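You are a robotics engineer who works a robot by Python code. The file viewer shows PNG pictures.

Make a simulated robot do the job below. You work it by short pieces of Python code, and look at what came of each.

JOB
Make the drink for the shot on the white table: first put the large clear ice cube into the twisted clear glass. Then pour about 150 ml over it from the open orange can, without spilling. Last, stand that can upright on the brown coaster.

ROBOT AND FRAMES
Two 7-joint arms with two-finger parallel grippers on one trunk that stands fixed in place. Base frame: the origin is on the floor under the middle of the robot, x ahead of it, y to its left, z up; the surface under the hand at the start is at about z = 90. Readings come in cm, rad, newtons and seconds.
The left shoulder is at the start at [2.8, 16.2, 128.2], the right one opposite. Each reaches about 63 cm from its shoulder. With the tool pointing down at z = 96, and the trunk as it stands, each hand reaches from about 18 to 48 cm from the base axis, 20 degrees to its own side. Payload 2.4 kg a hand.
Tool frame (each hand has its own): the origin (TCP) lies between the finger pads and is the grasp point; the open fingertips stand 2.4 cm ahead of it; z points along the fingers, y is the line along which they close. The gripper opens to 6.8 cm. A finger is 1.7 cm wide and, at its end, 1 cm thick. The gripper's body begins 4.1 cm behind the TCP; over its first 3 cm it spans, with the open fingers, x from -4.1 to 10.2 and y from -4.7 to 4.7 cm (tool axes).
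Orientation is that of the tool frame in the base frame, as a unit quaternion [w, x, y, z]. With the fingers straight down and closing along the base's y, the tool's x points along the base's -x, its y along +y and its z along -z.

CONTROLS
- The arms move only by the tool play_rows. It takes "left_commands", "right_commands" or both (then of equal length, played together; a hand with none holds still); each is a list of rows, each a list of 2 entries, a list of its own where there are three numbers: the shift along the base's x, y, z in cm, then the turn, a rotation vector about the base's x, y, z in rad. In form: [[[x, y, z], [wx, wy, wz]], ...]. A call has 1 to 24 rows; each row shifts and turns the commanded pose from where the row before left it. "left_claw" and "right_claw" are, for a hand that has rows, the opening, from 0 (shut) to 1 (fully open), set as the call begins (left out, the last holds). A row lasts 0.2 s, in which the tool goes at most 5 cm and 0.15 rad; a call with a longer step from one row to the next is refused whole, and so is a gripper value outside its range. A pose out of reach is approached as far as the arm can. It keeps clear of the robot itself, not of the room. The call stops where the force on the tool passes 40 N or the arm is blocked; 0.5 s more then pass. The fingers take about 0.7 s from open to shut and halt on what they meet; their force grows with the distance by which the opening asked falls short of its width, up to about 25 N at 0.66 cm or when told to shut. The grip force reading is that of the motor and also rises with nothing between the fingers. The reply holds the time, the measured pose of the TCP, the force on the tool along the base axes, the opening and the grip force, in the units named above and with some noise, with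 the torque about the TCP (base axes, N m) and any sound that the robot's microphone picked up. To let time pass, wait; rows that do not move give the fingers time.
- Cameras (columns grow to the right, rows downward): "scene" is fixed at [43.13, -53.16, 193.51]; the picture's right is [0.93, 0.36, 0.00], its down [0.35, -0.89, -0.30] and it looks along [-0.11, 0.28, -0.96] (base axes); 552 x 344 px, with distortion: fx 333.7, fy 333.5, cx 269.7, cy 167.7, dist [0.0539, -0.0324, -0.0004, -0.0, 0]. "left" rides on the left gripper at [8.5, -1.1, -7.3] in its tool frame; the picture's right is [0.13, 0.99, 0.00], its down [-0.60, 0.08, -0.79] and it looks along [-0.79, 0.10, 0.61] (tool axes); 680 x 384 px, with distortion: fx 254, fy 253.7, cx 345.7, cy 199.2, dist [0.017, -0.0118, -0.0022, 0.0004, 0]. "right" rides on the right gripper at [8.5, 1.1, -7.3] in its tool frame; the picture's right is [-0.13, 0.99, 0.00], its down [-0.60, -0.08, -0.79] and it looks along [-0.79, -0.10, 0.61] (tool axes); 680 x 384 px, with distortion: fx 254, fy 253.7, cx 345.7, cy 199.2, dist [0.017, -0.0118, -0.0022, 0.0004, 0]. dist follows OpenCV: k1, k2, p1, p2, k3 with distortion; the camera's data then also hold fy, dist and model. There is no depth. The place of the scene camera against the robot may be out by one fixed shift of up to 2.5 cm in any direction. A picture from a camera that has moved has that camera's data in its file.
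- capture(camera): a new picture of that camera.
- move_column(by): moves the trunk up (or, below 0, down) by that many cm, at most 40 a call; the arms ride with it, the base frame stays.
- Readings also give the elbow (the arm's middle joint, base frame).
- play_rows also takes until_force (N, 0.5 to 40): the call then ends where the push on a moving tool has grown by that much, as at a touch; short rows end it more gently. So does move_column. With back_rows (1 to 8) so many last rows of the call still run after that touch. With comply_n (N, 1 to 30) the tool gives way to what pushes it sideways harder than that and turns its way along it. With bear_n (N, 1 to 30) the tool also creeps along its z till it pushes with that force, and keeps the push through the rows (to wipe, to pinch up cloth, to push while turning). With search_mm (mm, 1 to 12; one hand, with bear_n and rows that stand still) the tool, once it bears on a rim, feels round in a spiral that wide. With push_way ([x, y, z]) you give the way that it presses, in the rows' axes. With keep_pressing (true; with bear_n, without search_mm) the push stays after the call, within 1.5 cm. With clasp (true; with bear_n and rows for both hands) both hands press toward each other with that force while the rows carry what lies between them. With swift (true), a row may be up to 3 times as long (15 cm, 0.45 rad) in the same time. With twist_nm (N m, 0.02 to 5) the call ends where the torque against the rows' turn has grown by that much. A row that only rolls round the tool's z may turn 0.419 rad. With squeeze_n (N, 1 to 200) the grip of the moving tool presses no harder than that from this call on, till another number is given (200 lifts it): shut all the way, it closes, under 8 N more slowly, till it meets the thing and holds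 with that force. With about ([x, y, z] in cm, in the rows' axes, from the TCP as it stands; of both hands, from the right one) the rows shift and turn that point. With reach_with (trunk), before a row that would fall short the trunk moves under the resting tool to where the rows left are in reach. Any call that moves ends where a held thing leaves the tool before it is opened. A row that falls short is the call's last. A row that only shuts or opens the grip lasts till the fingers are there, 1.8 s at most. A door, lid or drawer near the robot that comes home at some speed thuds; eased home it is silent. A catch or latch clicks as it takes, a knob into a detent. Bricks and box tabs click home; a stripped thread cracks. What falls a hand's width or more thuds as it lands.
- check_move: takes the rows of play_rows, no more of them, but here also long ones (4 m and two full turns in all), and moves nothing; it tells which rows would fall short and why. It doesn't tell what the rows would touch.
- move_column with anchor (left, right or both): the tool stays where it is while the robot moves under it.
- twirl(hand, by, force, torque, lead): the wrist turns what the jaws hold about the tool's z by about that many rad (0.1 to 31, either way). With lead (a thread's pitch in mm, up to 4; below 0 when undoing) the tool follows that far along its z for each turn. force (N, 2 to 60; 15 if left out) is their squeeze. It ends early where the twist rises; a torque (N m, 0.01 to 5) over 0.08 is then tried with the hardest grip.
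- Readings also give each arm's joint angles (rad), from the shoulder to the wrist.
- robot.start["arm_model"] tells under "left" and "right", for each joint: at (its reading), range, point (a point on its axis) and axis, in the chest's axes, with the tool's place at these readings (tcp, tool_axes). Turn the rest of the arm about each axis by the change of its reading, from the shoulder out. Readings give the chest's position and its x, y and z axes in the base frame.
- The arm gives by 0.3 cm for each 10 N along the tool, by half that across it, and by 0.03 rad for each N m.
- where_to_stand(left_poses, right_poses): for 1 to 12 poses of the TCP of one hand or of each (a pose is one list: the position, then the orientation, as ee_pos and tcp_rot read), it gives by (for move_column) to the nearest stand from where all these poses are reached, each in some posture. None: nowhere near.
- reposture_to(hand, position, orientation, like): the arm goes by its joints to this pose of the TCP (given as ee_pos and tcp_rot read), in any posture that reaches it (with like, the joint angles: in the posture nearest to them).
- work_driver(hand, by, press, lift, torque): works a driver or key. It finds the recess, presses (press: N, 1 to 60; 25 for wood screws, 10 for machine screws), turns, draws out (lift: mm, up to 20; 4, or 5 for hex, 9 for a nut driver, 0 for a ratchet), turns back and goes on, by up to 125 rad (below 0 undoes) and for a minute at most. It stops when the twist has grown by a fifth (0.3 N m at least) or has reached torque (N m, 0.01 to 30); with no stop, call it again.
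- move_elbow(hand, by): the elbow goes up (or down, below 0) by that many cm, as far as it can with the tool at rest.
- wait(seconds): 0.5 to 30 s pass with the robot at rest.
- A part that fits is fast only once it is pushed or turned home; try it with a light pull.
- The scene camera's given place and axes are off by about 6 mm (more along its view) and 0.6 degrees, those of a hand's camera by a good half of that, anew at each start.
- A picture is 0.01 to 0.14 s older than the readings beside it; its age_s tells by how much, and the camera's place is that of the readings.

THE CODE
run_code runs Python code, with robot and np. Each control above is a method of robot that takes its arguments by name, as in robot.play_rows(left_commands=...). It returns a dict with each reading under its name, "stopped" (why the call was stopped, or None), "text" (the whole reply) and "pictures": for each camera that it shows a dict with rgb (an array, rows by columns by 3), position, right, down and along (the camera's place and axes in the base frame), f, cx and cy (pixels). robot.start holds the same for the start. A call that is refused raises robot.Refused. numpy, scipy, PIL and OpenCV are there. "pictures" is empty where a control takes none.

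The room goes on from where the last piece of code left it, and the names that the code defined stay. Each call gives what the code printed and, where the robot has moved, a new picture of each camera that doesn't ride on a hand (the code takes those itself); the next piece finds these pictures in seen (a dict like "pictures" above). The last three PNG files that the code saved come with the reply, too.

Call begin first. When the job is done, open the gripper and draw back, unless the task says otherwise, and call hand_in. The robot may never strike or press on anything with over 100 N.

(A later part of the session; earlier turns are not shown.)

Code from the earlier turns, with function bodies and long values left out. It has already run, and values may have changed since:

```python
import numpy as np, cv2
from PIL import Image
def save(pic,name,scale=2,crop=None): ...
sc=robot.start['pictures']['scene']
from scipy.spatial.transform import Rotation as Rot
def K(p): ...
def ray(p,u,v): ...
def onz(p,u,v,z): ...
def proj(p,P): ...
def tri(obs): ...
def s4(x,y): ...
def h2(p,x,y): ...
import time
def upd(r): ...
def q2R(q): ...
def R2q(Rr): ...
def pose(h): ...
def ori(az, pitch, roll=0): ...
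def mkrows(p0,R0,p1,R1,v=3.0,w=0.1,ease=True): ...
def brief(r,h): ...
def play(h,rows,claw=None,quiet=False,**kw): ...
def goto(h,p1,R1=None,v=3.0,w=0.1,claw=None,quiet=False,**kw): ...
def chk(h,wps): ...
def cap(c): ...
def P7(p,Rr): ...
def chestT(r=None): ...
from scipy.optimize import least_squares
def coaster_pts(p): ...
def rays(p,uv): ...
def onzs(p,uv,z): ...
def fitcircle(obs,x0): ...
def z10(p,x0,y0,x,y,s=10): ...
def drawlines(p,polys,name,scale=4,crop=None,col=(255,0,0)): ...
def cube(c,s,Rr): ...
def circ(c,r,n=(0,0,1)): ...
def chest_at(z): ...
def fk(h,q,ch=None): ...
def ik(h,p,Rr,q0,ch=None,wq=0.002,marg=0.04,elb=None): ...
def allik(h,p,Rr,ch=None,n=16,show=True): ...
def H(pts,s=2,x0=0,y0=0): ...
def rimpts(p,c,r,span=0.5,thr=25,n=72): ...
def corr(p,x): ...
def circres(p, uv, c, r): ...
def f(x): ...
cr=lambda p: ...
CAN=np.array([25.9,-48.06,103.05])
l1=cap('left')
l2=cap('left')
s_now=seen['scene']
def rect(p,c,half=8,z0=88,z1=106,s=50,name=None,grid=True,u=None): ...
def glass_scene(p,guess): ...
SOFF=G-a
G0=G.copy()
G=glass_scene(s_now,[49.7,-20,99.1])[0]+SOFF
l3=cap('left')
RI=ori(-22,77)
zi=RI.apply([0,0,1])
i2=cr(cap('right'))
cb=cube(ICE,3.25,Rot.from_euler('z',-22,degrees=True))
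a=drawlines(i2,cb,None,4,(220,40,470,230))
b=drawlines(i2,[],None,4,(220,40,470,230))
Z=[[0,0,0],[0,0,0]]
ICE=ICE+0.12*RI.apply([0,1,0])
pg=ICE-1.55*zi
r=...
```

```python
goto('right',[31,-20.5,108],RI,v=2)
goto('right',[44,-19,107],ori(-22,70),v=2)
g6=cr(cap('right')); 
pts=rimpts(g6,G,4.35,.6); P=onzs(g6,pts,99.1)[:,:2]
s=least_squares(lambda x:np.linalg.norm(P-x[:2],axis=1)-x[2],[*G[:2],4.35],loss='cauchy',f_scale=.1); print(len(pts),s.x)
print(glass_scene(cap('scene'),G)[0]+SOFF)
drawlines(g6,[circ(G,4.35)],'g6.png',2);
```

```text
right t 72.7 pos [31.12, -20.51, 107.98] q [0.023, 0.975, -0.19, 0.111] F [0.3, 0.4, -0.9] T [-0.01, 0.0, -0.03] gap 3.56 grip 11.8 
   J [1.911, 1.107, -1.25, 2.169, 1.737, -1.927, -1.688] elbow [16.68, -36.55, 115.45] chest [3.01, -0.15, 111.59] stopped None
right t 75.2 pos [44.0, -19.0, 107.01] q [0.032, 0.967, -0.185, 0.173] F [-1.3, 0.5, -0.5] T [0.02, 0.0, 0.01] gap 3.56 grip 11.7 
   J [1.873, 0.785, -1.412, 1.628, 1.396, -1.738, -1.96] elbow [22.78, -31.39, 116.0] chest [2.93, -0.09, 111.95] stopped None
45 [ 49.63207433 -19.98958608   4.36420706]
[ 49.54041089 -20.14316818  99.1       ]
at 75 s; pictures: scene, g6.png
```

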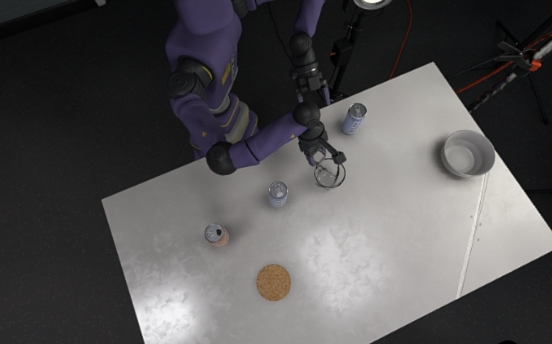

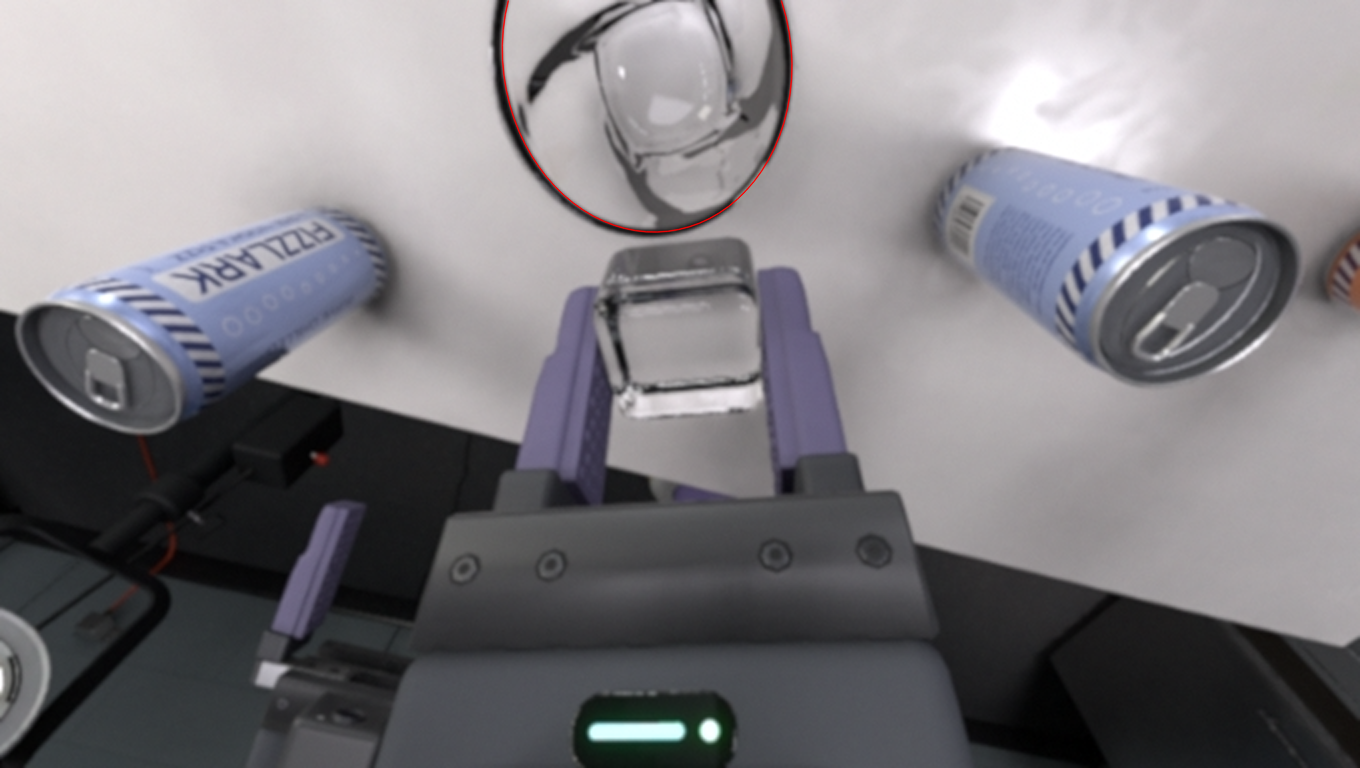

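```python
G=np.array([49.62,-20.03,99.1])
RG=ori(-18,78); zg=RG.apply([0,0,1]); base=G-1.55*zg
def settle(h,p1,R1,tol=0.1,n=2,**kw):
    for i in range(n):
        p,Rr=pose(h)
        if np.linalg.norm(p-p1)<tol and (R1*Rr.inv()).magnitude()<0.008: break
        goto(h,p1,R1,quiet=True,**kw)
goto('right',[base[0],base[1],105],RG,v=1.5)
print(glass_scene(cap('scene'),G)[0]+SOFF)
r=goto('right',[base[0],base[1],99.5],RG,v=1,until_force=2.5)
l4=cap('left'); g7=cr(cap('right'))
rect(l4,G,8,z1=108,name='l4.png',s=45); drawlines(g7,[circ(G,4.35)],'g7.png',2);
```

```text
right t 77.8 pos [49.29, -19.94, 105.04] q [0.017, 0.982, -0.156, 0.105] F [0.3, -0.7, -0.1] T [-0.01, 0.0, -0.03] gap 3.56 grip 12.1 
   J [1.827, 0.576, -1.424, 1.089, 1.419, -1.693, -2.332] elbow [25.33, -26.96, 115.6] chest [2.96, -0.08, 111.95] stopped None
[ 49.54994705 -20.21049103  99.1       ]
right t 80.6 pos [49.2, -19.93, 99.37] q [0.017, 0.982, -0.156, 0.105] F [-0.9, -0.9, 0.2] T [-0.01, -0.02, 0.0] gap 3.56 grip 11.9 
   J [1.695, 0.623, -1.438, 1.182, 1.367, -1.578, -2.281] elbow [25.47, -28.06, 112.85] chest [2.97, -0.08, 111.95] stopped None
at 81 s; pictures: scene, l4.png, g7.png
```

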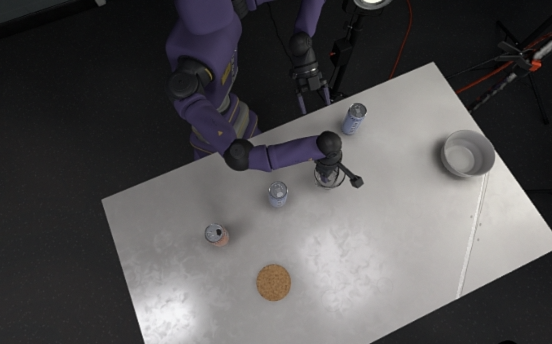

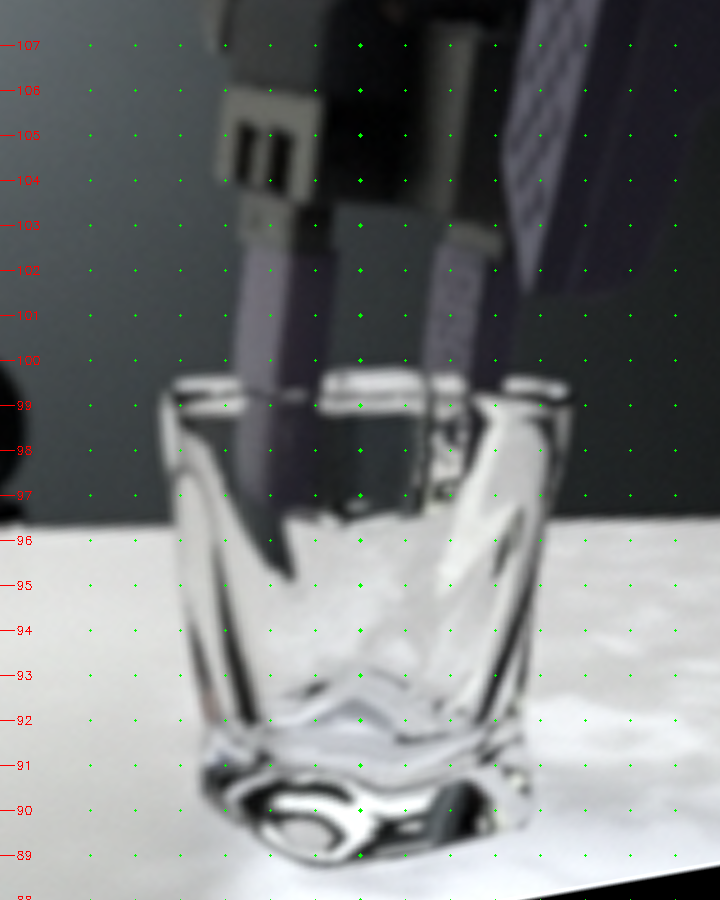

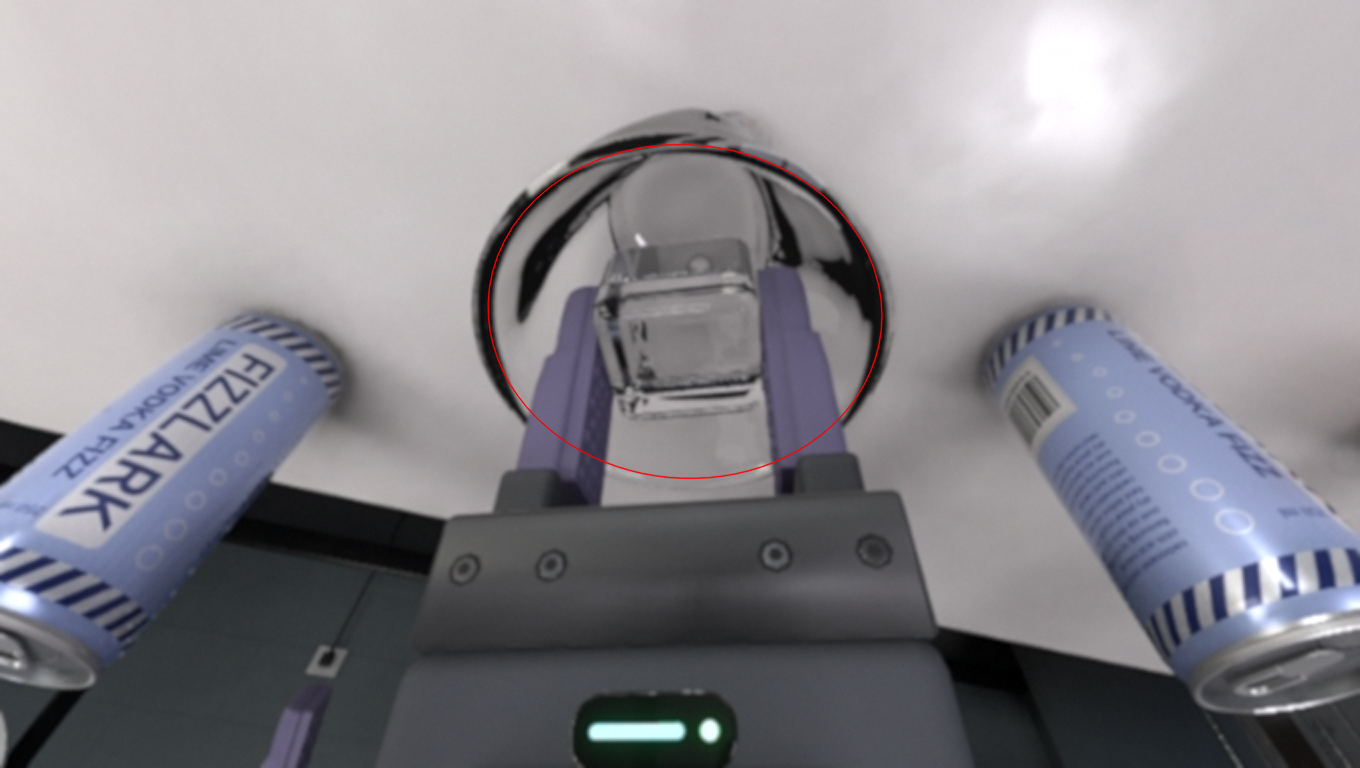

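```python
r=goto('right',[base[0]-0.1,base[1]+0.1,96.4],RG,v=0.4,until_force=2.5)
l5=cap('left'); g8=cr(cap('right'))
rect(l5,G,8,z1=108,name='l4.png',s=45); drawlines(g8,[circ(G,4.35)],'g7.png',2);
```

```text
time: 83.4
left_ee_pos: [38.05, -1.75, 102.83]
left_tcp_rot: [0.401, 0.363, 0.822, -0.18]
left_force: [0.3, 0.3, 1.1]
left_torque: [-0.02, 0.0, -0.01]
left_finger_gap: 6.8
left_grip_force: 0.1
left_joint angles: [1.836, 0.698, -1.688, 2.19, -2.176, 0.822, -2.182]
left_elbow: [24.21, 29.35, 115.04]
right_ee_pos: [49.18, -19.81, 96.63]
right_tcp_rot: [0.019, 0.983, -0.156, 0.1]
right_force: [-1.6, 0.1, 0.6]
right_torque: [-0.02, 0.02, 0.0]
right_finger_gap: 3.56
right_grip_force: 12.2
right_joint angles: [1.634, 0.618, -1.447, 1.178, 1.34, -1.525, -2.272]
right_elbow: [25.72, -28.12, 111.42]
right joints allow a turn about the tool's z of: [5.411, -0.698]
trunk travel left (down, up): [-33.2, 51.7]
chest position: [2.97, -0.08, 111.95]
chest axes: [[0.9949, 0.0001, -0.1012], [0.0, 1.0, 0.0006], [0.1012, -0.0005, 0.9949]]
stopped in row 11 (right hand): the force on the tool changed by as much as was asked; the commanded pose now lies on the row's line, as far along as the tool got
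right t 83.4 pos [49.18, -19.81, 96.63] q [0.019, 0.983, -0.156, 0.1] F [-1.6, 0.1, 0.6] T [-0.02, 0.02, 0.0] gap 3.56 grip 12.2 
   J [1.634, 0.618, -1.447, 1.178, 1.34, -1.525, -2.272] elbow [25.72, -28.12, 111.42] chest [2.97, -0.08, 111.95] stopped stopped in row 11 (right hand): the force on the tool changed by as much as was asked; the commanded pose now lies on the row's line, as far along as the tool got
at 83 s; pictures: scene, l4.png, g7.png
```

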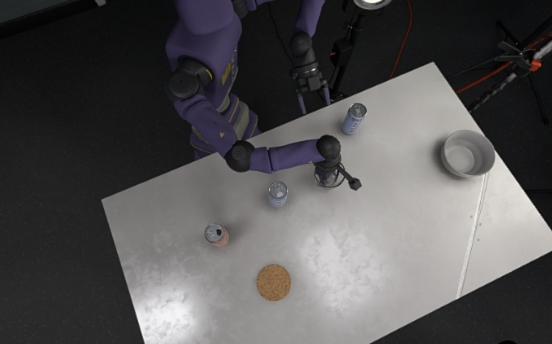

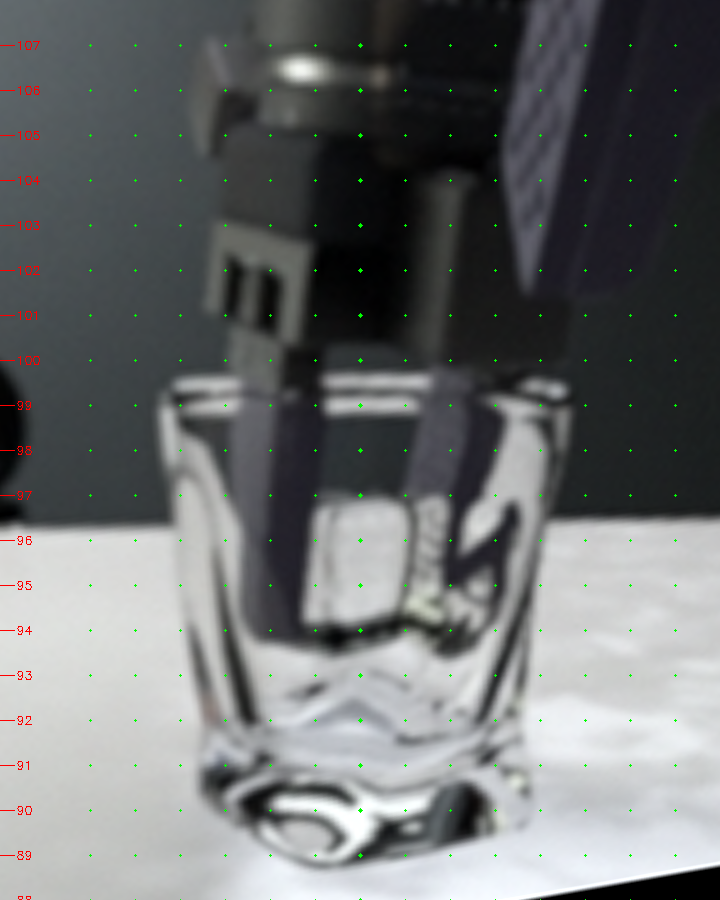

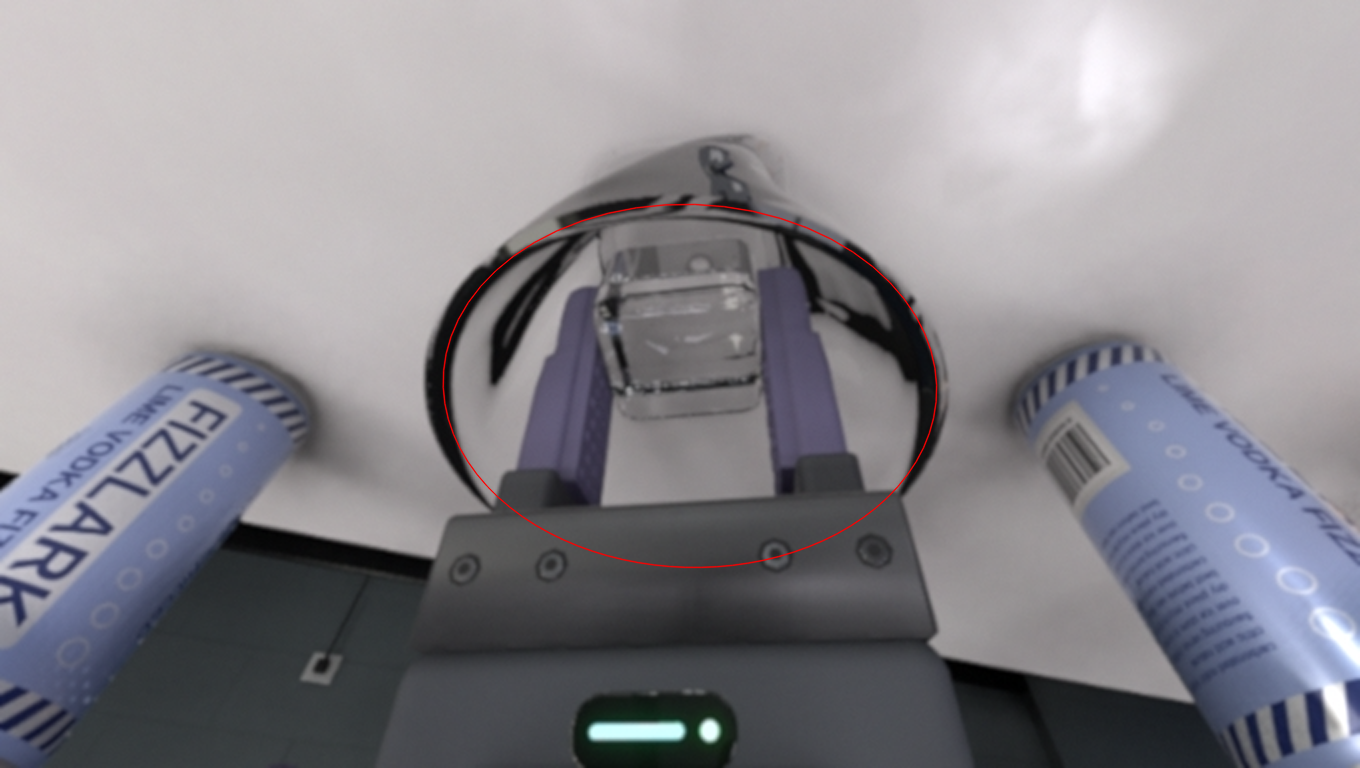

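```python
play('right',[[[0,0,0.2],[0,0,0]]]*2+[Z]*2)
r=upd(robot.wait(seconds=1.5)); print(r['right_mean force'])
r=play('right',[Z]*6,claw=4.0/6.8); print(r['text'])
l6=cap('left'); g9=cr(cap('right'))
rect(l6,G,8,z1=108,name='l4.png',s=45); drawlines(g9,[circ(G,4.35)],'g7.png',2);
```

```text
right t 84.4 pos [49.07, -19.76, 96.97] q [0.019, 0.982, -0.156, 0.1] F [-0.3, 0.8, -0.7] T [0.0, 0.0, -0.01] gap 3.56 grip 12.0 
   J [1.641, 0.616, -1.443, 1.178, 1.344, -1.536, -2.272] elbow [25.51, -27.86, 111.42] chest [2.97, -0.08, 111.95] stopped None
[0.02, -0.05, -0.35]
right t 87.5 pos [49.22, -19.82, 96.98] q [0.017, 0.983, -0.158, 0.097] F [0.1, -0.3, 0.2] T [0.01, 0.01, -0.02] gap 3.96 grip 0.1 
   J [1.641, 0.618, -1.44, 1.171, 1.351, -1.536, -2.281] elbow [25.89, -28.04, 111.54] chest [2.97, -0.1, 111.95] stopped None
time: 87.5
left_ee_pos: [38.05, -1.77, 102.83]
left_tcp_rot: [0.401, 0.363, 0.821, -0.18]
left_force: [-0.4, -0.3, -0.1]
left_mean force: [0.07, -0.08, -0.04]
left_torque: [-0.02, -0.01, 0.0]
left_finger_gap: 6.8
left_grip_force: 0.1
left_joint angles: [1.836, 0.698, -1.688, 2.19, -2.176, 0.822, -2.182]
left_elbow: [24.21, 29.35, 115.04]
right_ee_pos: [49.22, -19.82, 96.98]
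right_tcp_rot: [0.017, 0.983, -0.158, 0.097]
right_force: [0.1, -0.3, 0.2]
right_mean force: [0.06, -0.4, -0.04]
right_torque: [0.01, 0.01, -0.02]
right_finger_gap: 3.96
right_grip_force: 0.1
right_joint angles: [1.641, 0.618, -1.44, 1.171, 1.351, -1.536, -2.281]
right_elbow: [25.89, -28.04, 111.54]
right joints allow a turn about the tool's z of: [5.411, -0.698]
trunk travel left (down, up): [-33.2, 51.7]
chest position: [2.97, -0.1, 111.95]
chest axes: [[0.9949, 0.0001, -0.1012], [0.0, 1.0, 0.0007], [0.1012, -0.0007, 0.9949]]
at 87 s; pictures: scene, l4.png, g7.png
```

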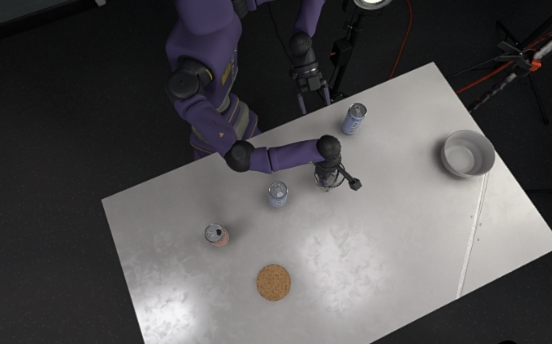

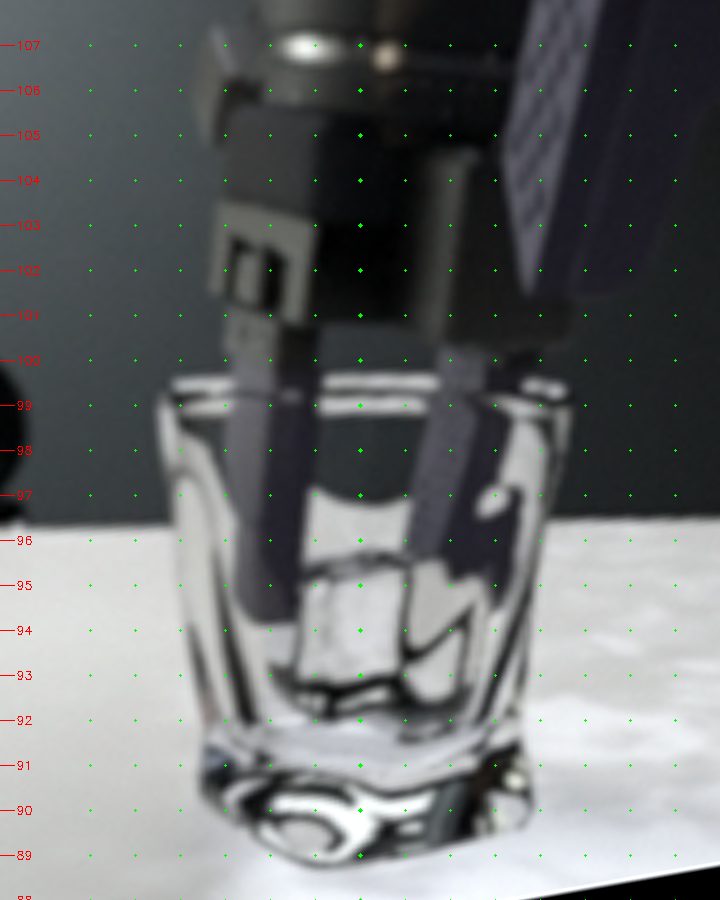

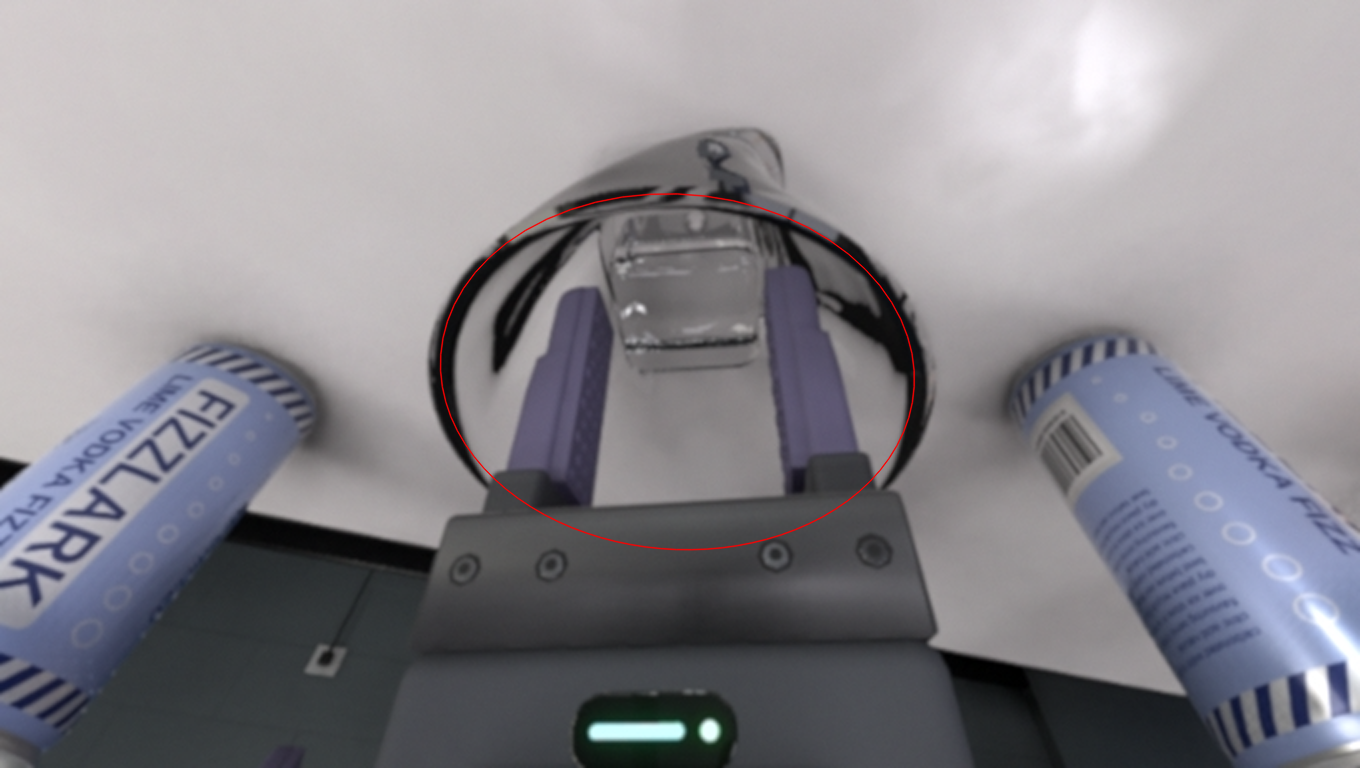

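```python
p,Rr=pose('right')
goto('right',[p[0],p[1],104],Rr,v=1)
goto('right',[47,-19.5,107],ori(-10,58),v=1.5)
r=play('right',[Z]*2,claw=1)
g10=cr(cap('right')); l7=cap('left')
def glass_hand(p):
    c=G.copy()
    for sp in (.8,.5):
        pts=rimpts(p,c,4.35,sp); P=onzs(p,pts,99.1)[:,:2]
        s=least_squares(lambda x:np.linalg.norm(P-x[:2],axis=1)-x[2],[*c[:2],4.35],loss='cauchy',f_scale=.1); c[:2]=s.x[:2]
    return len(pts),s.x
print(glass_hand(g10),glass_scene(cap('scene'),G)[0]+SOFF)
drawlines(g10,[],'g7.png',2);rect(l7,G,8,z1=108,name='l4.png',s=45);
```

```text
right t 90.1 pos [49.25, -19.76, 104.0] q [0.017, 0.983, -0.158, 0.097] F [1.0, 0.7, -0.7] T [0.05, 0.01, -0.05] gap 3.95 grip 0.0 
   J [1.787, 0.567, -1.384, 1.075, 1.391, -1.702, -2.339] elbow [25.59, -26.57, 115.08] chest [2.97, -0.07, 111.95] stopped None
right t 91.8 pos [46.94, -19.61, 106.97] q [0.022, 0.957, -0.082, 0.277] F [0.7, 0.0, -0.7] T [-0.02, 0.01, 0.0] gap 3.95 grip 0.1 
   J [1.789, 0.841, -1.351, 1.681, 1.211, -1.557, -2.175] elbow [21.8, -32.19, 114.5] chest [2.92, -0.1, 111.95] stopped None
right t 92.8 pos [46.94, -19.56, 106.99] q [0.022, 0.958, -0.082, 0.275] F [0.1, -0.2, -0.4] T [0.0, -0.02, -0.01] gap 6.77 grip 0.2 
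   J [1.789, 0.84, -1.349, 1.681, 1.213, -1.559, -2.175] elbow [21.95, -32.53, 114.37] chest [2.92, -0.1, 111.95] stopped None
(65, array([ 49.42156925, -19.99138545,   4.34878281])) [ 49.58109317 -19.99814213  99.1       ]
at 93 s; pictures: scene, g7.png, l4.png
```

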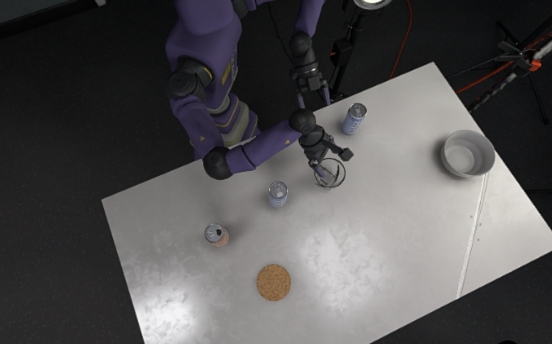

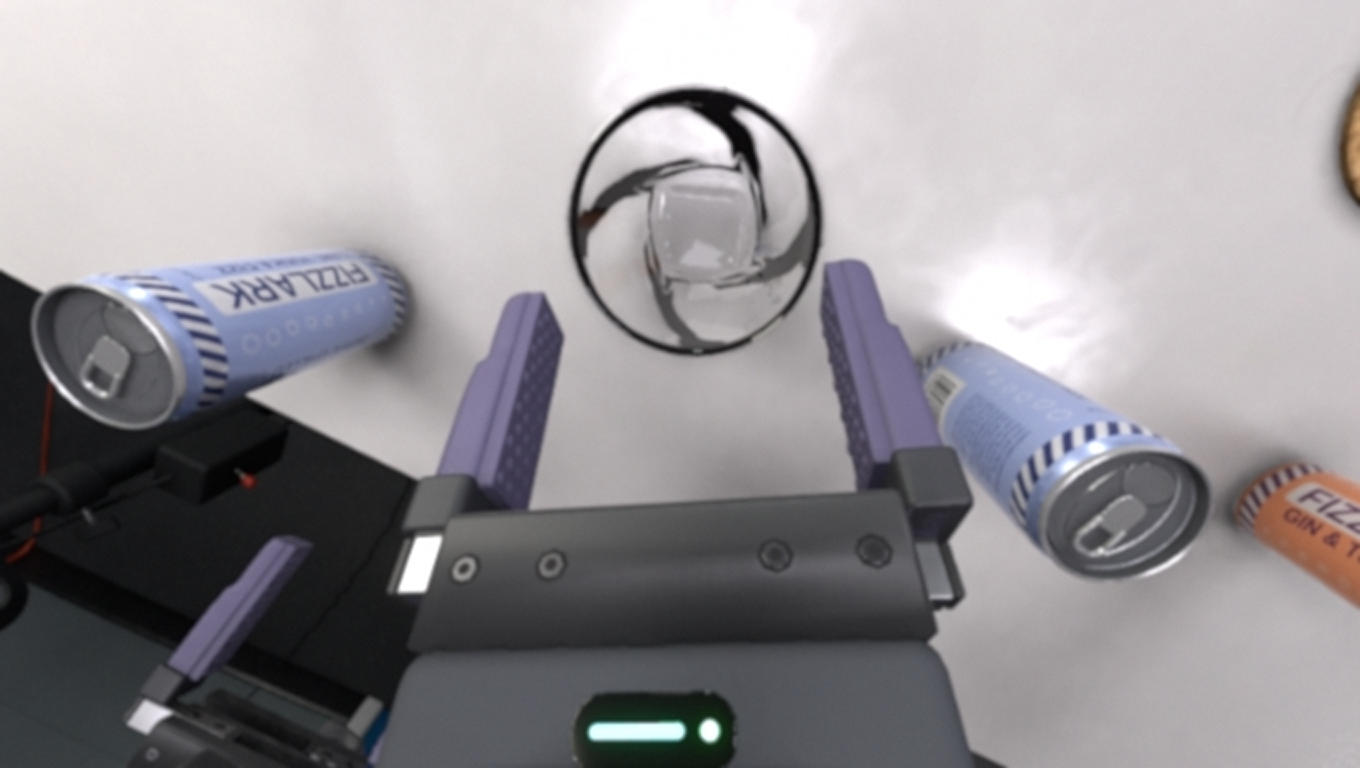

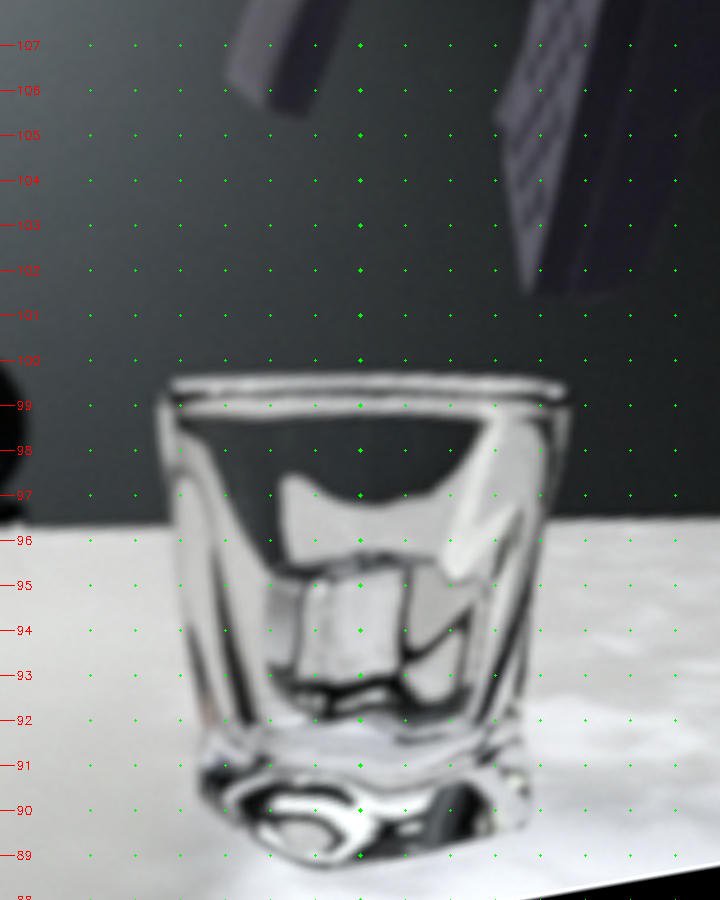

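```python
G=np.array([49.52,-20.0,99.1])
B1=np.array([37.62,-31.17]);B2=np.array([51.14,-0.43])
def box(lo,hi,st=0.8):
    g=[np.linspace(a,b,max(2,int((b-a)/st)+1)) for a,b in zip(lo,hi)]
    return np.stack(np.meshgrid(*g),-1).reshape(-1,3)
def cylp(r,z0,z1,n=20,st=1):
    return np.array([[r*np.cos(a),r*np.sin(a),z] for z in np.linspace(z0,z1,int(abs(z1-z0)/st)+2) for a in np.linspace(0,2*np.pi,n,endpoint=False)])
HAND=np.vstack([box([-.85,2.65,-4.1],[.85,4.1,2.4]),box([-.85,-4.1,-4.1],[.85,-2.65,2.4]),box([-4.1,-4.7,-7.1],[3,4.7,-4.1],1.5),box([3,-1.2,-10],[10.4,3.4,-4.8],1.5),cylp(4.7,-7,-21)])
CANP=cylp(2.68,0,-13.35)
def dcyl(P,c,r,top):
    a=np.linalg.norm(P[:,:2]-np.array(c)[:2],axis=1)-r;b=P[:,2]-top
    return float(np.min(np.where((a>0)|(b>0),np.hypot(np.maximum(a,0),np.maximum(b,0)),np.maximum(a,b))))
def grasp_in_can(gam,phi,d,back=0.6):
    # can frame: origin top centre, x toward the hole, z up
    Rr=ori(-gam,phi); return np.array([0,0,-d])-back*Rr.apply([0,0,1]),Rr
def can_pose(beta,th,lip):
    Rc=Rot.from_euler('z',beta,degrees=True)*Rot.from_euler('y',th,degrees=True)
    return np.array(lip)-Rc.apply([2.5,0,0]),Rc
def lip_for(beta,th,s=1.8,gap=0.9):
    b=np.array([np.cos(np.radians(beta)),np.sin(np.radians(beta)),0])
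    h=gap+(4.6-s)/np.tan(np.radians(max(th,20)))+0.25/np.sin(np.radians(max(th,20)))
    return np.array([G[0],G[1],99.3+h])-s*b
def evalp(gam,phi,d,beta,ths=(45,55,65,75,87)):
    tg,Rg=grasp_in_can(gam,phi,d); out=[];poses=[]
    for th in ths:
        c,Rc=can_pose(beta,th,lip_for(beta,th)); p=c+Rc.apply(tg);Rr=Rc*Rg
        Hh=p+Rr.apply(HAND);C=c+Rc.apply(CANP)
        out.append([dcyl(Hh,B1,2.7,103.1),dcyl(C,B1,2.7,103.1),dcyl(Hh,G,4.65,99.3),dcyl(Hh,B2,2.7,103.2),Hh[:,2].min()-89.7]);poses.append((p,Rr))
    return np.min(out,0).round(1),poses
res=[]
for gam in (90,75,60,45,30):
  for phi in (0,10,20):
    for d in (4.5,6):
      for beta in list(range(-10,121,10)):
        c,poses=evalp(gam,phi,d,beta)
        if min(c[0],c[1],c[3])>1.8 and c[2]>0.3: res.append((gam,phi,d,beta,c,poses))
print(len(res))
t=time.time()
for gam,phi,d,beta,c,poses in res:
    if phi==20 and gam<75: continue
    if d==6 and gam<75: continue
    q=np.array([1.8,.8,-1.4,1.7,1.0,-1.0,-2.2]); ok=True;qs=[]
    for p,Rr in poses[::2]:
        q,e,er,pts=ik('right',p,Rr,q,marg=.12); qs.append(q)
        if e>.3 or er>.02: ok=False
    print(gam,phi,d,beta,c.tolist(),ok,qs[0].round(1).tolist(),qs[-1].round(1).tolist(),pts[3].round(0).tolist())
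```

```text
24
30 10 4.5 -10 [6.1, 7.7, 0.4, 10.0, 8.7] True [1.9, 0.6, -1.7, 1.8, 1.1, -1.9, -1.6] [2.0, 0.3, -2.1, 1.0, 1.8, -1.9, -2.4] [27.0, -21.0, 119.0]
30 10 4.5 0 [5.0, 5.8, 0.4, 10.6, 8.7] True [1.8, 0.8, -1.7, 1.9, 1.0, -1.8, -1.8] [2.0, 0.4, -2.0, 1.1, 1.7, -1.9, -2.5] [26.0, -23.0, 119.0]
30 10 4.5 10 [4.4, 3.6, 0.4, 11.4, 8.7] True [1.8, 0.9, -1.6, 2.0, 0.9, -1.7, -2.0] [2.0, 0.5, -1.9, 1.3, 1.5, -1.9, -2.6] [26.0, -25.0, 118.0]
30 10 4.5 100 [3.4, 8.3, 0.4, 13.3, 8.7] True [2.1, 0.8, -2.4, 0.8, -0.2, 1.1, -1.9] [2.3, 0.7, -2.4, 1.4, -1.3, 0.8, -1.2] [21.0, -31.0, 122.0]
30 10 4.5 110 [5.5, 9.6, 0.4, 13.3, 8.7] False [1.8, 0.5, -2.3, 0.2, -0.1, 1.5, -2.1] [1.8, 0.3, -1.6, 0.2, -1.4, 1.4, -2.1] [28.0, -22.0, 116.0]
30 10 4.5 120 [6.7, 10.5, 0.4, 13.6, 8.7] False [1.8, 0.5, -2.1, 0.2, -0.3, 1.5, -2.2] [1.8, 0.4, -1.7, 0.2, -1.2, 1.3, -2.3] [27.0, -22.0, 115.0]
at 93 s; pictures: none, as the robot has not moved
```

```python
def evalq(gam,phi,d,beta,back=1.0,ths=(45,55,65,75,86)):
    tg,Rg=grasp_in_can(gam,phi,d,back); out=[];poses=[];hs=[]
    for th in ths:
        lip=lip_for(beta,th)
        for k in range(40):
            c,Rc=can_pose(beta,th,lip); p=c+Rc.apply(tg);Rr=Rc*Rg
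            Hh=p+Rr.apply(HAND);C=c+Rc.apply(CANP)
            if dcyl(Hh,G,4.65,99.3)>0.7: break
            lip[2]+=.2
        out.append([dcyl(Hh,B1,2.7,103.1),dcyl(C,B1,2.7,103.1)]);poses.append((p,Rr));hs.append(round(lip[2]-99.3,1))
    return np.min(out,0).round(1),hs,poses
res=[]
for gam in (90,75,60,45,30):
  for phi in (0,10,20):
    for d in (4.5,6):
      for beta in list(range(-10,121,5)):
        c,hs,poses=evalq(gam,phi,d,beta)
        if min(c)>1.2 and max(hs[2:])<3.3: res.append((gam,phi,d,beta,c,hs,poses))
print(len(res))
for gam,phi,d,beta,c,hs,poses in res:
    if gam<75 and (beta%10 or d==4.5): continue
    q=np.array([1.8,.8,-1.4,1.7,1.0,-1.0,-2.2]); ok=True;qs=[]
    for p,Rr in poses[::2]:
        q,e,er,pts=ik('right',p,Rr,q,marg=.12); qs.append(q)
        if e>.3 or er>.02: ok=False
    if ok: print(gam,phi,d,beta,c.tolist(),np.array(hs).tolist(),qs[0].round(1).tolist(),qs[-1].round(1).tolist(),pts[3].round(0).tolist())
```

```text
157
60 0 6 -10 [7.1, 7.7] [6.3, 5.0, 2.5, 1.9, 1.3] [2.2, 0.1, -2.4, 1.6, 1.4, -1.9, -1.3] [2.1, 0.1, -2.4, 1.2, 1.7, -1.9, -2.2] [27.0, -16.0, 121.0]
60 0 6 0 [5.4, 5.8] [6.3, 5.0, 2.5, 1.9, 1.3] [2.2, 0.3, -2.3, 1.8, 1.2, -1.9, -1.4] [2.1, 0.2, -2.3, 1.4, 1.6, -1.9, -2.2] [27.0, -19.0, 121.0]
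60 0 6 10 [4.0, 3.6] [6.3, 5.0, 2.5, 1.9, 1.3] [2.2, 0.5, -2.3, 2.0, 1.0, -1.9, -1.4] [2.1, 0.3, -2.3, 1.6, 1.3, -1.9, -2.2] [26.0, -22.0, 121.0]
60 0 6 120 [2.5, 10.5] [6.3, 5.0, 2.5, 1.9, 1.3] [1.8, 0.8, -2.1, 0.6, 0.1, 1.2, -2.3] [2.1, 1.0, -2.3, 1.2, -0.3, 0.5, -2.6] [19.0, -35.0, 116.0]
60 10 6 10 [4.0, 3.6] [6.3, 5.0, 2.5, 1.9, 1.3] [2.1, 0.5, -2.2, 1.8, 1.1, -1.9, -1.5] [2.1, 0.2, -2.4, 1.4, 1.5, -1.9, -2.3] [26.0, -20.0, 121.0]
60 10 6 120 [2.1, 10.5] [6.3, 5.0, 2.5, 1.9, 1.3] [2.0, 0.9, -2.3, 0.9, 0.0, 0.9, -2.2] [2.2, 1.0, -2.4, 1.4, -0.7, 0.2, -2.2] [18.0, -35.0, 118.0]
60 20 6 120 [1.9, 10.5] [6.3, 3.2, 2.5, 1.9, 1.3] [2.1, 0.9, -2.4, 1.1, -0.2, 0.7, -2.0] [2.0, 1.1, -2.1, 1.6, -2.0, 0.4, -1.0] [18.0, -36.0, 115.0]
45 0 6 -10 [6.5, 7.7] [5.5, 3.2, 2.5, 1.9, 1.3] [2.1, 0.4, -2.2, 1.8, 1.2, -1.9, -1.4] [2.1, 0.3, -2.2, 1.3, 1.7, -1.9, -2.1] [26.0, -20.0, 121.0]
45 0 6 0 [4.8, 5.8] [5.5, 3.2, 2.5, 1.9, 1.3] [2.1, 0.6, -2.1, 2.0, 1.0, -1.9, -1.5] [2.1, 0.4, -2.1, 1.5, 1.5, -1.9, -2.2] [26.0, -23.0, 120.0]
45 0 6 10 [3.6, 3.6] [5.5, 3.2, 2.5, 1.9, 1.3] [1.9, 0.8, -1.9, 2.1, 0.7, -1.9, -1.7] [2.1, 0.5, -2.0, 1.7, 1.3, -1.9, -2.3] [25.0, -26.0, 119.0]
45 0 6 100 [1.3, 8.3] [5.5, 3.2, 2.5, 1.9, 1.3] [2.1, 1.0, -2.4, 1.1, -0.0, 0.8, -2.1] [2.3, 1.0, -2.4, 1.5, -1.2, 0.5, -1.4] [17.0, -35.0, 119.0]
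45 0 6 110 [3.5, 9.6] [5.5, 3.2, 2.5, 1.9, 1.3] [1.8, 0.8, -2.2, 0.5, 0.0, 1.2, -2.2] [2.3, 0.9, -2.4, 1.3, -0.8, 0.6, -1.9] [19.0, -34.0, 119.0]
45 10 6 -10 [6.5, 7.7] [5.7, 3.2, 2.5, 1.9, 1.3] [2.1, 0.4, -2.1, 1.7, 1.3, -1.9, -1.5] [2.1, 0.1, -2.4, 1.0, 1.9, -1.9, -2.3] [27.0, -17.0, 120.0]
45 10 6 0 [4.9, 5.8] [5.7, 3.2, 2.5, 1.9, 1.3] [2.1, 0.6, -2.0, 1.9, 1.1, -1.9, -1.6] [2.1, 0.3, -2.2, 1.3, 1.7, -1.9, -2.3] [26.0, -21.0, 121.0]
45 10 6 10 [3.5, 3.6] [5.7, 3.2, 2.5, 1.9, 1.3] [1.9, 0.7, -1.8, 2.0, 0.9, -1.9, -1.8] [2.1, 0.4, -2.1, 1.4, 1.5, -1.9, -2.4] [26.0, -24.0, 120.0]
45 10 6 100 [1.6, 8.3] [5.7, 3.2, 2.5, 1.9, 1.3] [2.2, 1.0, -2.4, 1.2, -0.3, 0.7, -1.8] [2.4, 0.9, -2.4, 1.6, -1.7, 0.6, -0.9] [18.0, -34.0, 120.0]
45 10 6 110 [3.2, 9.6] [5.7, 3.2, 2.5, 1.9, 1.3] [2.1, 0.8, -2.4, 0.8, -0.0, 1.0, -2.1] [2.3, 0.9, -2.4, 1.4, -1.3, 0.5, -1.4] [19.0, -34.0, 120.0]
45 20 6 0 [5.0, 5.8] [5.9, 3.2, 2.5, 1.9, 1.3] [2.1, 0.5, -2.0, 1.7, 1.3, -1.9, -1.7] [2.1, 0.1, -2.4, 1.0, 1.9, -1.9, -2.4] [27.0, -18.0, 120.0]
45 20 6 10 [3.5, 3.6] [5.9, 3.2, 2.5, 1.9, 1.3] [2.0, 0.7, -1.8, 1.8, 1.1, -1.9, -1.8] [2.1, 0.3, -2.3, 1.2, 1.7, -1.9, -2.5] [26.0, -20.0, 121.0]
45 20 6 110 [3.5, 9.6] [5.9, 3.2, 2.5, 1.9, 1.3] [2.2, 0.8, -2.4, 1.0, -0.4, 0.8, -1.8] [2.3, 0.9, -2.4, 1.5, -1.8, 0.6, -0.9] [19.0, -33.0, 120.0]
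45 20 6 120 [4.6, 10.5] [5.9, 3.2, 2.5, 1.9, 1.3] [2.0, 0.6, -2.4, 0.6, -0.1, 1.2, -2.1] [2.3, 0.8, -2.4, 1.4, -1.4, 0.5, -1.4] [20.0, -33.0, 120.0]
30 0 6 -10 [6.1, 7.7] [4.1, 3.2, 2.5, 1.9, 1.3] [1.9, 0.6, -1.9, 2.0, 0.9, -1.9, -1.5] [2.0, 0.5, -1.9, 1.4, 1.6, -1.9, -2.1] [26.0, -25.0, 119.0]
30 0 6 0 [4.7, 5.8] [4.1, 3.2, 2.5, 1.9, 1.3] [1.8, 0.8, -1.7, 2.1, 0.7, -1.8, -1.7] [2.0, 0.6, -1.8, 1.5, 1.5, -1.9, -2.3] [25.0, -27.0, 118.0]
30 0 6 10 [3.6, 3.6] [4.1, 3.2, 2.5, 1.9, 1.3] [1.7, 1.0, -1.6, 2.2, 0.7, -1.7, -1.9] [1.9, 0.7, -1.7, 1.6, 1.4, -1.9, -2.4] [24.0, -29.0, 117.0]
30 0 6 90 [1.3, 6.5] [4.1, 3.2, 2.5, 1.9, 1.3] [2.1, 0.9, -2.4, 1.0, -0.1, 0.9, -1.9] [2.4, 0.8, -2.4, 1.4, -1.2, 0.8, -1.2] [19.0, -33.0, 121.0]
30 0 6 100 [3.4, 8.3] [4.1, 3.2, 2.5, 1.9, 1.3] [1.8, 0.7, -2.3, 0.3, 0.0, 1.4, -2.1] [2.3, 0.8, -2.4, 1.2, -0.9, 0.9, -1.6] [20.0, -32.0, 121.0]
30 10 6 -10 [6.2, 7.7] [4.1, 3.2, 2.5, 1.9, 1.3] [1.9, 0.6, -1.8, 1.9, 1.1, -1.9, -1.6] [2.1, 0.4, -2.1, 1.1, 1.8, -1.9, -2.3] [26.0, -22.0, 120.0]
30 10 6 0 [4.6, 5.8] [4.1, 3.2, 2.5, 1.9, 1.3] [1.8, 0.8, -1.7, 2.0, 1.0, -1.8, -1.8] [2.1, 0.5, -2.0, 1.3, 1.7, -1.9, -2.4] [26.0, -24.0, 120.0]
30 10 6 10 [3.5, 3.6] [4.1, 3.2, 2.5, 1.9, 1.3] [1.8, 0.9, -1.6, 2.1, 0.9, -1.7, -1.9] [2.0, 0.6, -1.9, 1.4, 1.5, -1.9, -2.5] [25.0, -27.0, 119.0]
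30 10 6 100 [3.5, 8.3] [4.1, 3.2, 2.5, 1.9, 1.3] [2.0, 0.7, -2.4, 0.7, -0.2, 1.1, -1.9] [2.3, 0.8, -2.4, 1.3, -1.2, 0.9, -1.3] [20.0, -31.0, 121.0]
30 20 6 -10 [6.1, 7.7] [4.1, 3.2, 2.5, 1.9, 1.3] [1.9, 0.6, -1.7, 1.7, 1.2, -1.9, -1.7] [2.1, 0.2, -2.4, 0.8, 2.2, -1.9, -2.5] [27.0, -18.0, 120.0]
30 20 6 0 [4.7, 5.8] [4.1, 3.2, 2.5, 1.9, 1.3] [1.8, 0.7, -1.7, 1.9, 1.1, -1.8, -1.8] [2.1, 0.3, -2.2, 1.0, 1.9, -1.9, -2.5] [26.0, -21.0, 120.0]
30 20 6 10 [3.4, 3.6] [4.1, 3.2, 2.5, 1.9, 1.3] [1.8, 0.9, -1.6, 1.9, 1.1, -1.7, -2.0] [2.1, 0.4, -2.1, 1.2, 1.8, -1.9, -2.6] [26.0, -23.0, 120.0]
30 20 6 110 [5.5, 9.6] [4.1, 3.2, 2.5, 1.9, 1.3] [1.8, 0.5, -2.3, 0.2, -0.3, 1.4, -2.0] [2.3, 0.7, -2.4, 1.3, -1.4, 0.8, -1.3] [21.0, -30.0, 122.0]
at 93 s; pictures: none, as the robot has not moved
```

```python
def chest_at(z):
    d=(128.2-z)/10; c=np.array([1.3+1.0*d,-0.2,z]); return c,Rot.from_euler('y',0.035+0.041*d).as_matrix()
def maxmarg(p,Rr,q0,ch):
    best=None
    for m in (.05,.15,.25,.35,.45,.55):
        q,e,er,pts=ik('right',p,Rr,q0,ch,marg=m)
        if e>.2 or er>.01: break
        best=(m,q,pts);q0=q
    return best
def grasp_pose(gam,phi,d,back=0.6,haz=37):
    tg,Rg=grasp_in_can(gam,phi,d,back);Rc=Rot.from_euler('z',haz,degrees=True); return CAN+Rc.apply(tg),Rc*Rg
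for gam,phi,beta in [(10,0,0),(10,10,0),(25,0,5),(25,10,5),(40,0,5),(40,10,5)]:
  for z in (106,112,118,124):
    ch=chest_at(z); tg,Rg=grasp_in_can(gam,phi,6.5); row=[]
    p,Rr=grasp_pose(gam,phi,6.5)
    L_=[(p,Rr,[1,1.5,-1.2,1.3,1.2,1.2,-2.5]),(p+[0,0,16],Rr,[1,1.5,-1.2,1.3,1.2,1.2,-2.5])]
    for th in (0,30,55,86):
        lip=lip_for(beta,th,2.0)
        if th==0: lip=np.array([G[0]-6,G[1],106])
        c,Rc=can_pose(beta,th,lip); L_.append((c+Rc.apply(tg),Rc*Rg,[1.8,.8,-1.6,1.9,.9,-1.6,-2]))
    L_.append((np.array([45-.5,-54.2+.4,97.1]),ori(-42,phi),[1.1,1.3,-1.2,1.3,.1,-.6,-1.6]))
    for k,(p,Rr,q0) in enumerate(L_):
        b=maxmarg(p,Rr,q0,ch)
        if k<2:
            b2=maxmarg(p,Rr,[1,1.5,-1.2,1.3,-1.2,-1.2,-.5],ch); row.append((b and b[0],b2 and b2[0]))
            if k==0: gq=b2
        else: row.append(b and b[0])
    print(gam,phi,beta,z,row,gq and gq[1].round(1).tolist(),gq and gq[2][3].round(0).tolist())
```

```text
10 0 0 106 [(0.55, 0.55), (0.55, 0.35), 0.05, 0.15, 0.35, 0.35, 0.55] [0.8, 1.9, -1.6, 1.2, -2.3, -1.5, 0.9] [2.0, -40.0, 110.0]
10 0 0 112 [(0.45, 0.45), (0.55, 0.45), 0.15, 0.15, 0.35, 0.45, 0.55] [1.0, 1.7, -2.0, 1.0, -2.2, -1.6, 0.8] [4.0, -40.0, 111.0]
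10 0 0 118 [(0.45, 0.35), (0.55, 0.55), 0.35, 0.25, 0.35, 0.55, 0.55] [0.2, 1.3, -1.3, 0.6, -2.2, -1.7, 0.8] [6.0, -39.0, 110.0]
10 0 0 124 [(None, None), (0.55, 0.55), 0.55, 0.45, 0.45, 0.55, None] None None
10 10 0 106 [(0.55, 0.55), (0.55, 0.25), None, 0.25, 0.55, 0.25, 0.55] [0.4, 2.0, -1.4, 1.2, -2.3, -1.5, 0.8] [4.0, -39.0, 113.0]
10 10 0 112 [(0.55, 0.55), (0.55, 0.35), 0.05, 0.25, 0.45, 0.35, 0.55] [0.4, 1.8, -1.4, 1.1, -2.3, -1.4, 0.8] [4.0, -40.0, 114.0]
10 10 0 118 [(0.55, 0.55), (0.55, 0.45), 0.25, 0.35, 0.55, 0.45, 0.55] [0.1, 1.5, -1.2, 0.8, -2.3, -1.5, 0.8] [5.0, -40.0, 114.0]
10 10 0 124 [(None, None), (0.55, 0.55), 0.55, 0.45, 0.55, 0.55, 0.35] None None
25 0 5 106 [(0.55, 0.55), (0.45, 0.25), 0.05, 0.15, 0.35, 0.35, 0.55] [0.5, 2.0, -1.6, 1.5, -2.0, -1.3, 0.6] [2.0, -39.0, 113.0]
25 0 5 112 [(0.45, 0.55), (0.35, 0.35), 0.15, 0.15, 0.35, 0.35, 0.55] [0.5, 1.8, -1.6, 1.4, -1.9, -1.4, 0.5] [3.0, -40.0, 115.0]
25 0 5 118 [(0.35, 0.55), (0.45, 0.45), 0.45, 0.25, 0.45, 0.45, 0.55] [0.5, 1.5, -1.7, 1.1, -1.9, -1.5, 0.5] [5.0, -40.0, 115.0]
25 0 5 124 [(0.55, 0.55), (0.55, 0.55), 0.55, 0.45, 0.55, 0.45, None] [0.1, 1.2, -1.3, 0.7, -2.0, -1.5, 0.6] [5.0, -38.0, 113.0]
25 10 5 106 [(0.45, 0.45), (0.55, 0.15), 0.05, 0.25, 0.45, 0.25, 0.55] [0.4, 2.1, -1.5, 1.6, -2.0, -1.2, 0.6] [3.0, -38.0, 116.0]
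25 10 5 112 [(0.55, 0.55), (0.35, 0.25), 0.15, 0.25, 0.45, 0.25, 0.55] [0.4, 1.9, -1.5, 1.5, -2.0, -1.2, 0.5] [3.0, -40.0, 117.0]
25 10 5 118 [(0.35, 0.55), (0.35, 0.35), 0.35, 0.35, 0.55, 0.35, 0.55] [0.5, 1.7, -1.6, 1.3, -2.0, -1.2, 0.5] [4.0, -40.0, 118.0]
25 10 5 124 [(0.55, 0.55), (0.55, 0.55), 0.55, 0.45, 0.55, 0.45, 0.35] [0.5, 1.4, -1.8, 0.9, -1.9, -1.3, 0.5] [5.0, -39.0, 118.0]
40 0 5 106 [(0.35, 0.45), (0.35, 0.15), 0.15, 0.25, 0.35, 0.25, 0.55] [0.5, 2.1, -1.6, 1.8, -1.6, -1.2, 0.3] [1.0, -38.0, 115.0]
40 0 5 112 [(0.25, 0.55), (0.25, 0.15), 0.35, 0.25, 0.35, 0.25, 0.55] [0.5, 1.9, -1.7, 1.7, -1.6, -1.2, 0.2] [2.0, -40.0, 116.0]
40 0 5 118 [(0.05, 0.55), (0.35, 0.35), 0.55, 0.25, 0.35, 0.35, 0.55] [0.5, 1.6, -1.7, 1.4, -1.6, -1.3, 0.2] [4.0, -40.0, 117.0]
40 0 5 124 [(0.15, 0.55), (0.35, 0.55), 0.55, 0.25, 0.35, 0.35, None] [0.4, 1.4, -1.7, 1.1, -1.5, -1.4, 0.3] [5.0, -39.0, 117.0]
40 10 5 106 [(0.35, 0.35), (0.45, 0.05), 0.15, 0.35, 0.35, 0.15, 0.55] [0.5, 2.2, -1.5, 1.8, -1.7, -1.0, 0.4] [1.0, -37.0, 118.0]
40 10 5 112 [(0.45, 0.55), (0.25, 0.15), 0.05, 0.35, 0.35, 0.25, 0.55] [0.5, 2.0, -1.6, 1.7, -1.7, -1.0, 0.3] [2.0, -39.0, 119.0]
40 10 5 118 [(0.15, 0.55), (0.25, 0.25), 0.45, 0.35, 0.35, 0.25, 0.55] [0.5, 1.8, -1.7, 1.6, -1.6, -1.1, 0.2] [3.0, -40.0, 120.0]
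40 10 5 124 [(0.55, 0.55), (0.35, 0.45), 0.55, 0.35, 0.35, 0.35, 0.35] [0.4, 1.5, -1.7, 1.3, -1.6, -1.2, 0.2] [4.0, -40.0, 120.0]
at 93 s; pictures: none, as the robot has not moved
```

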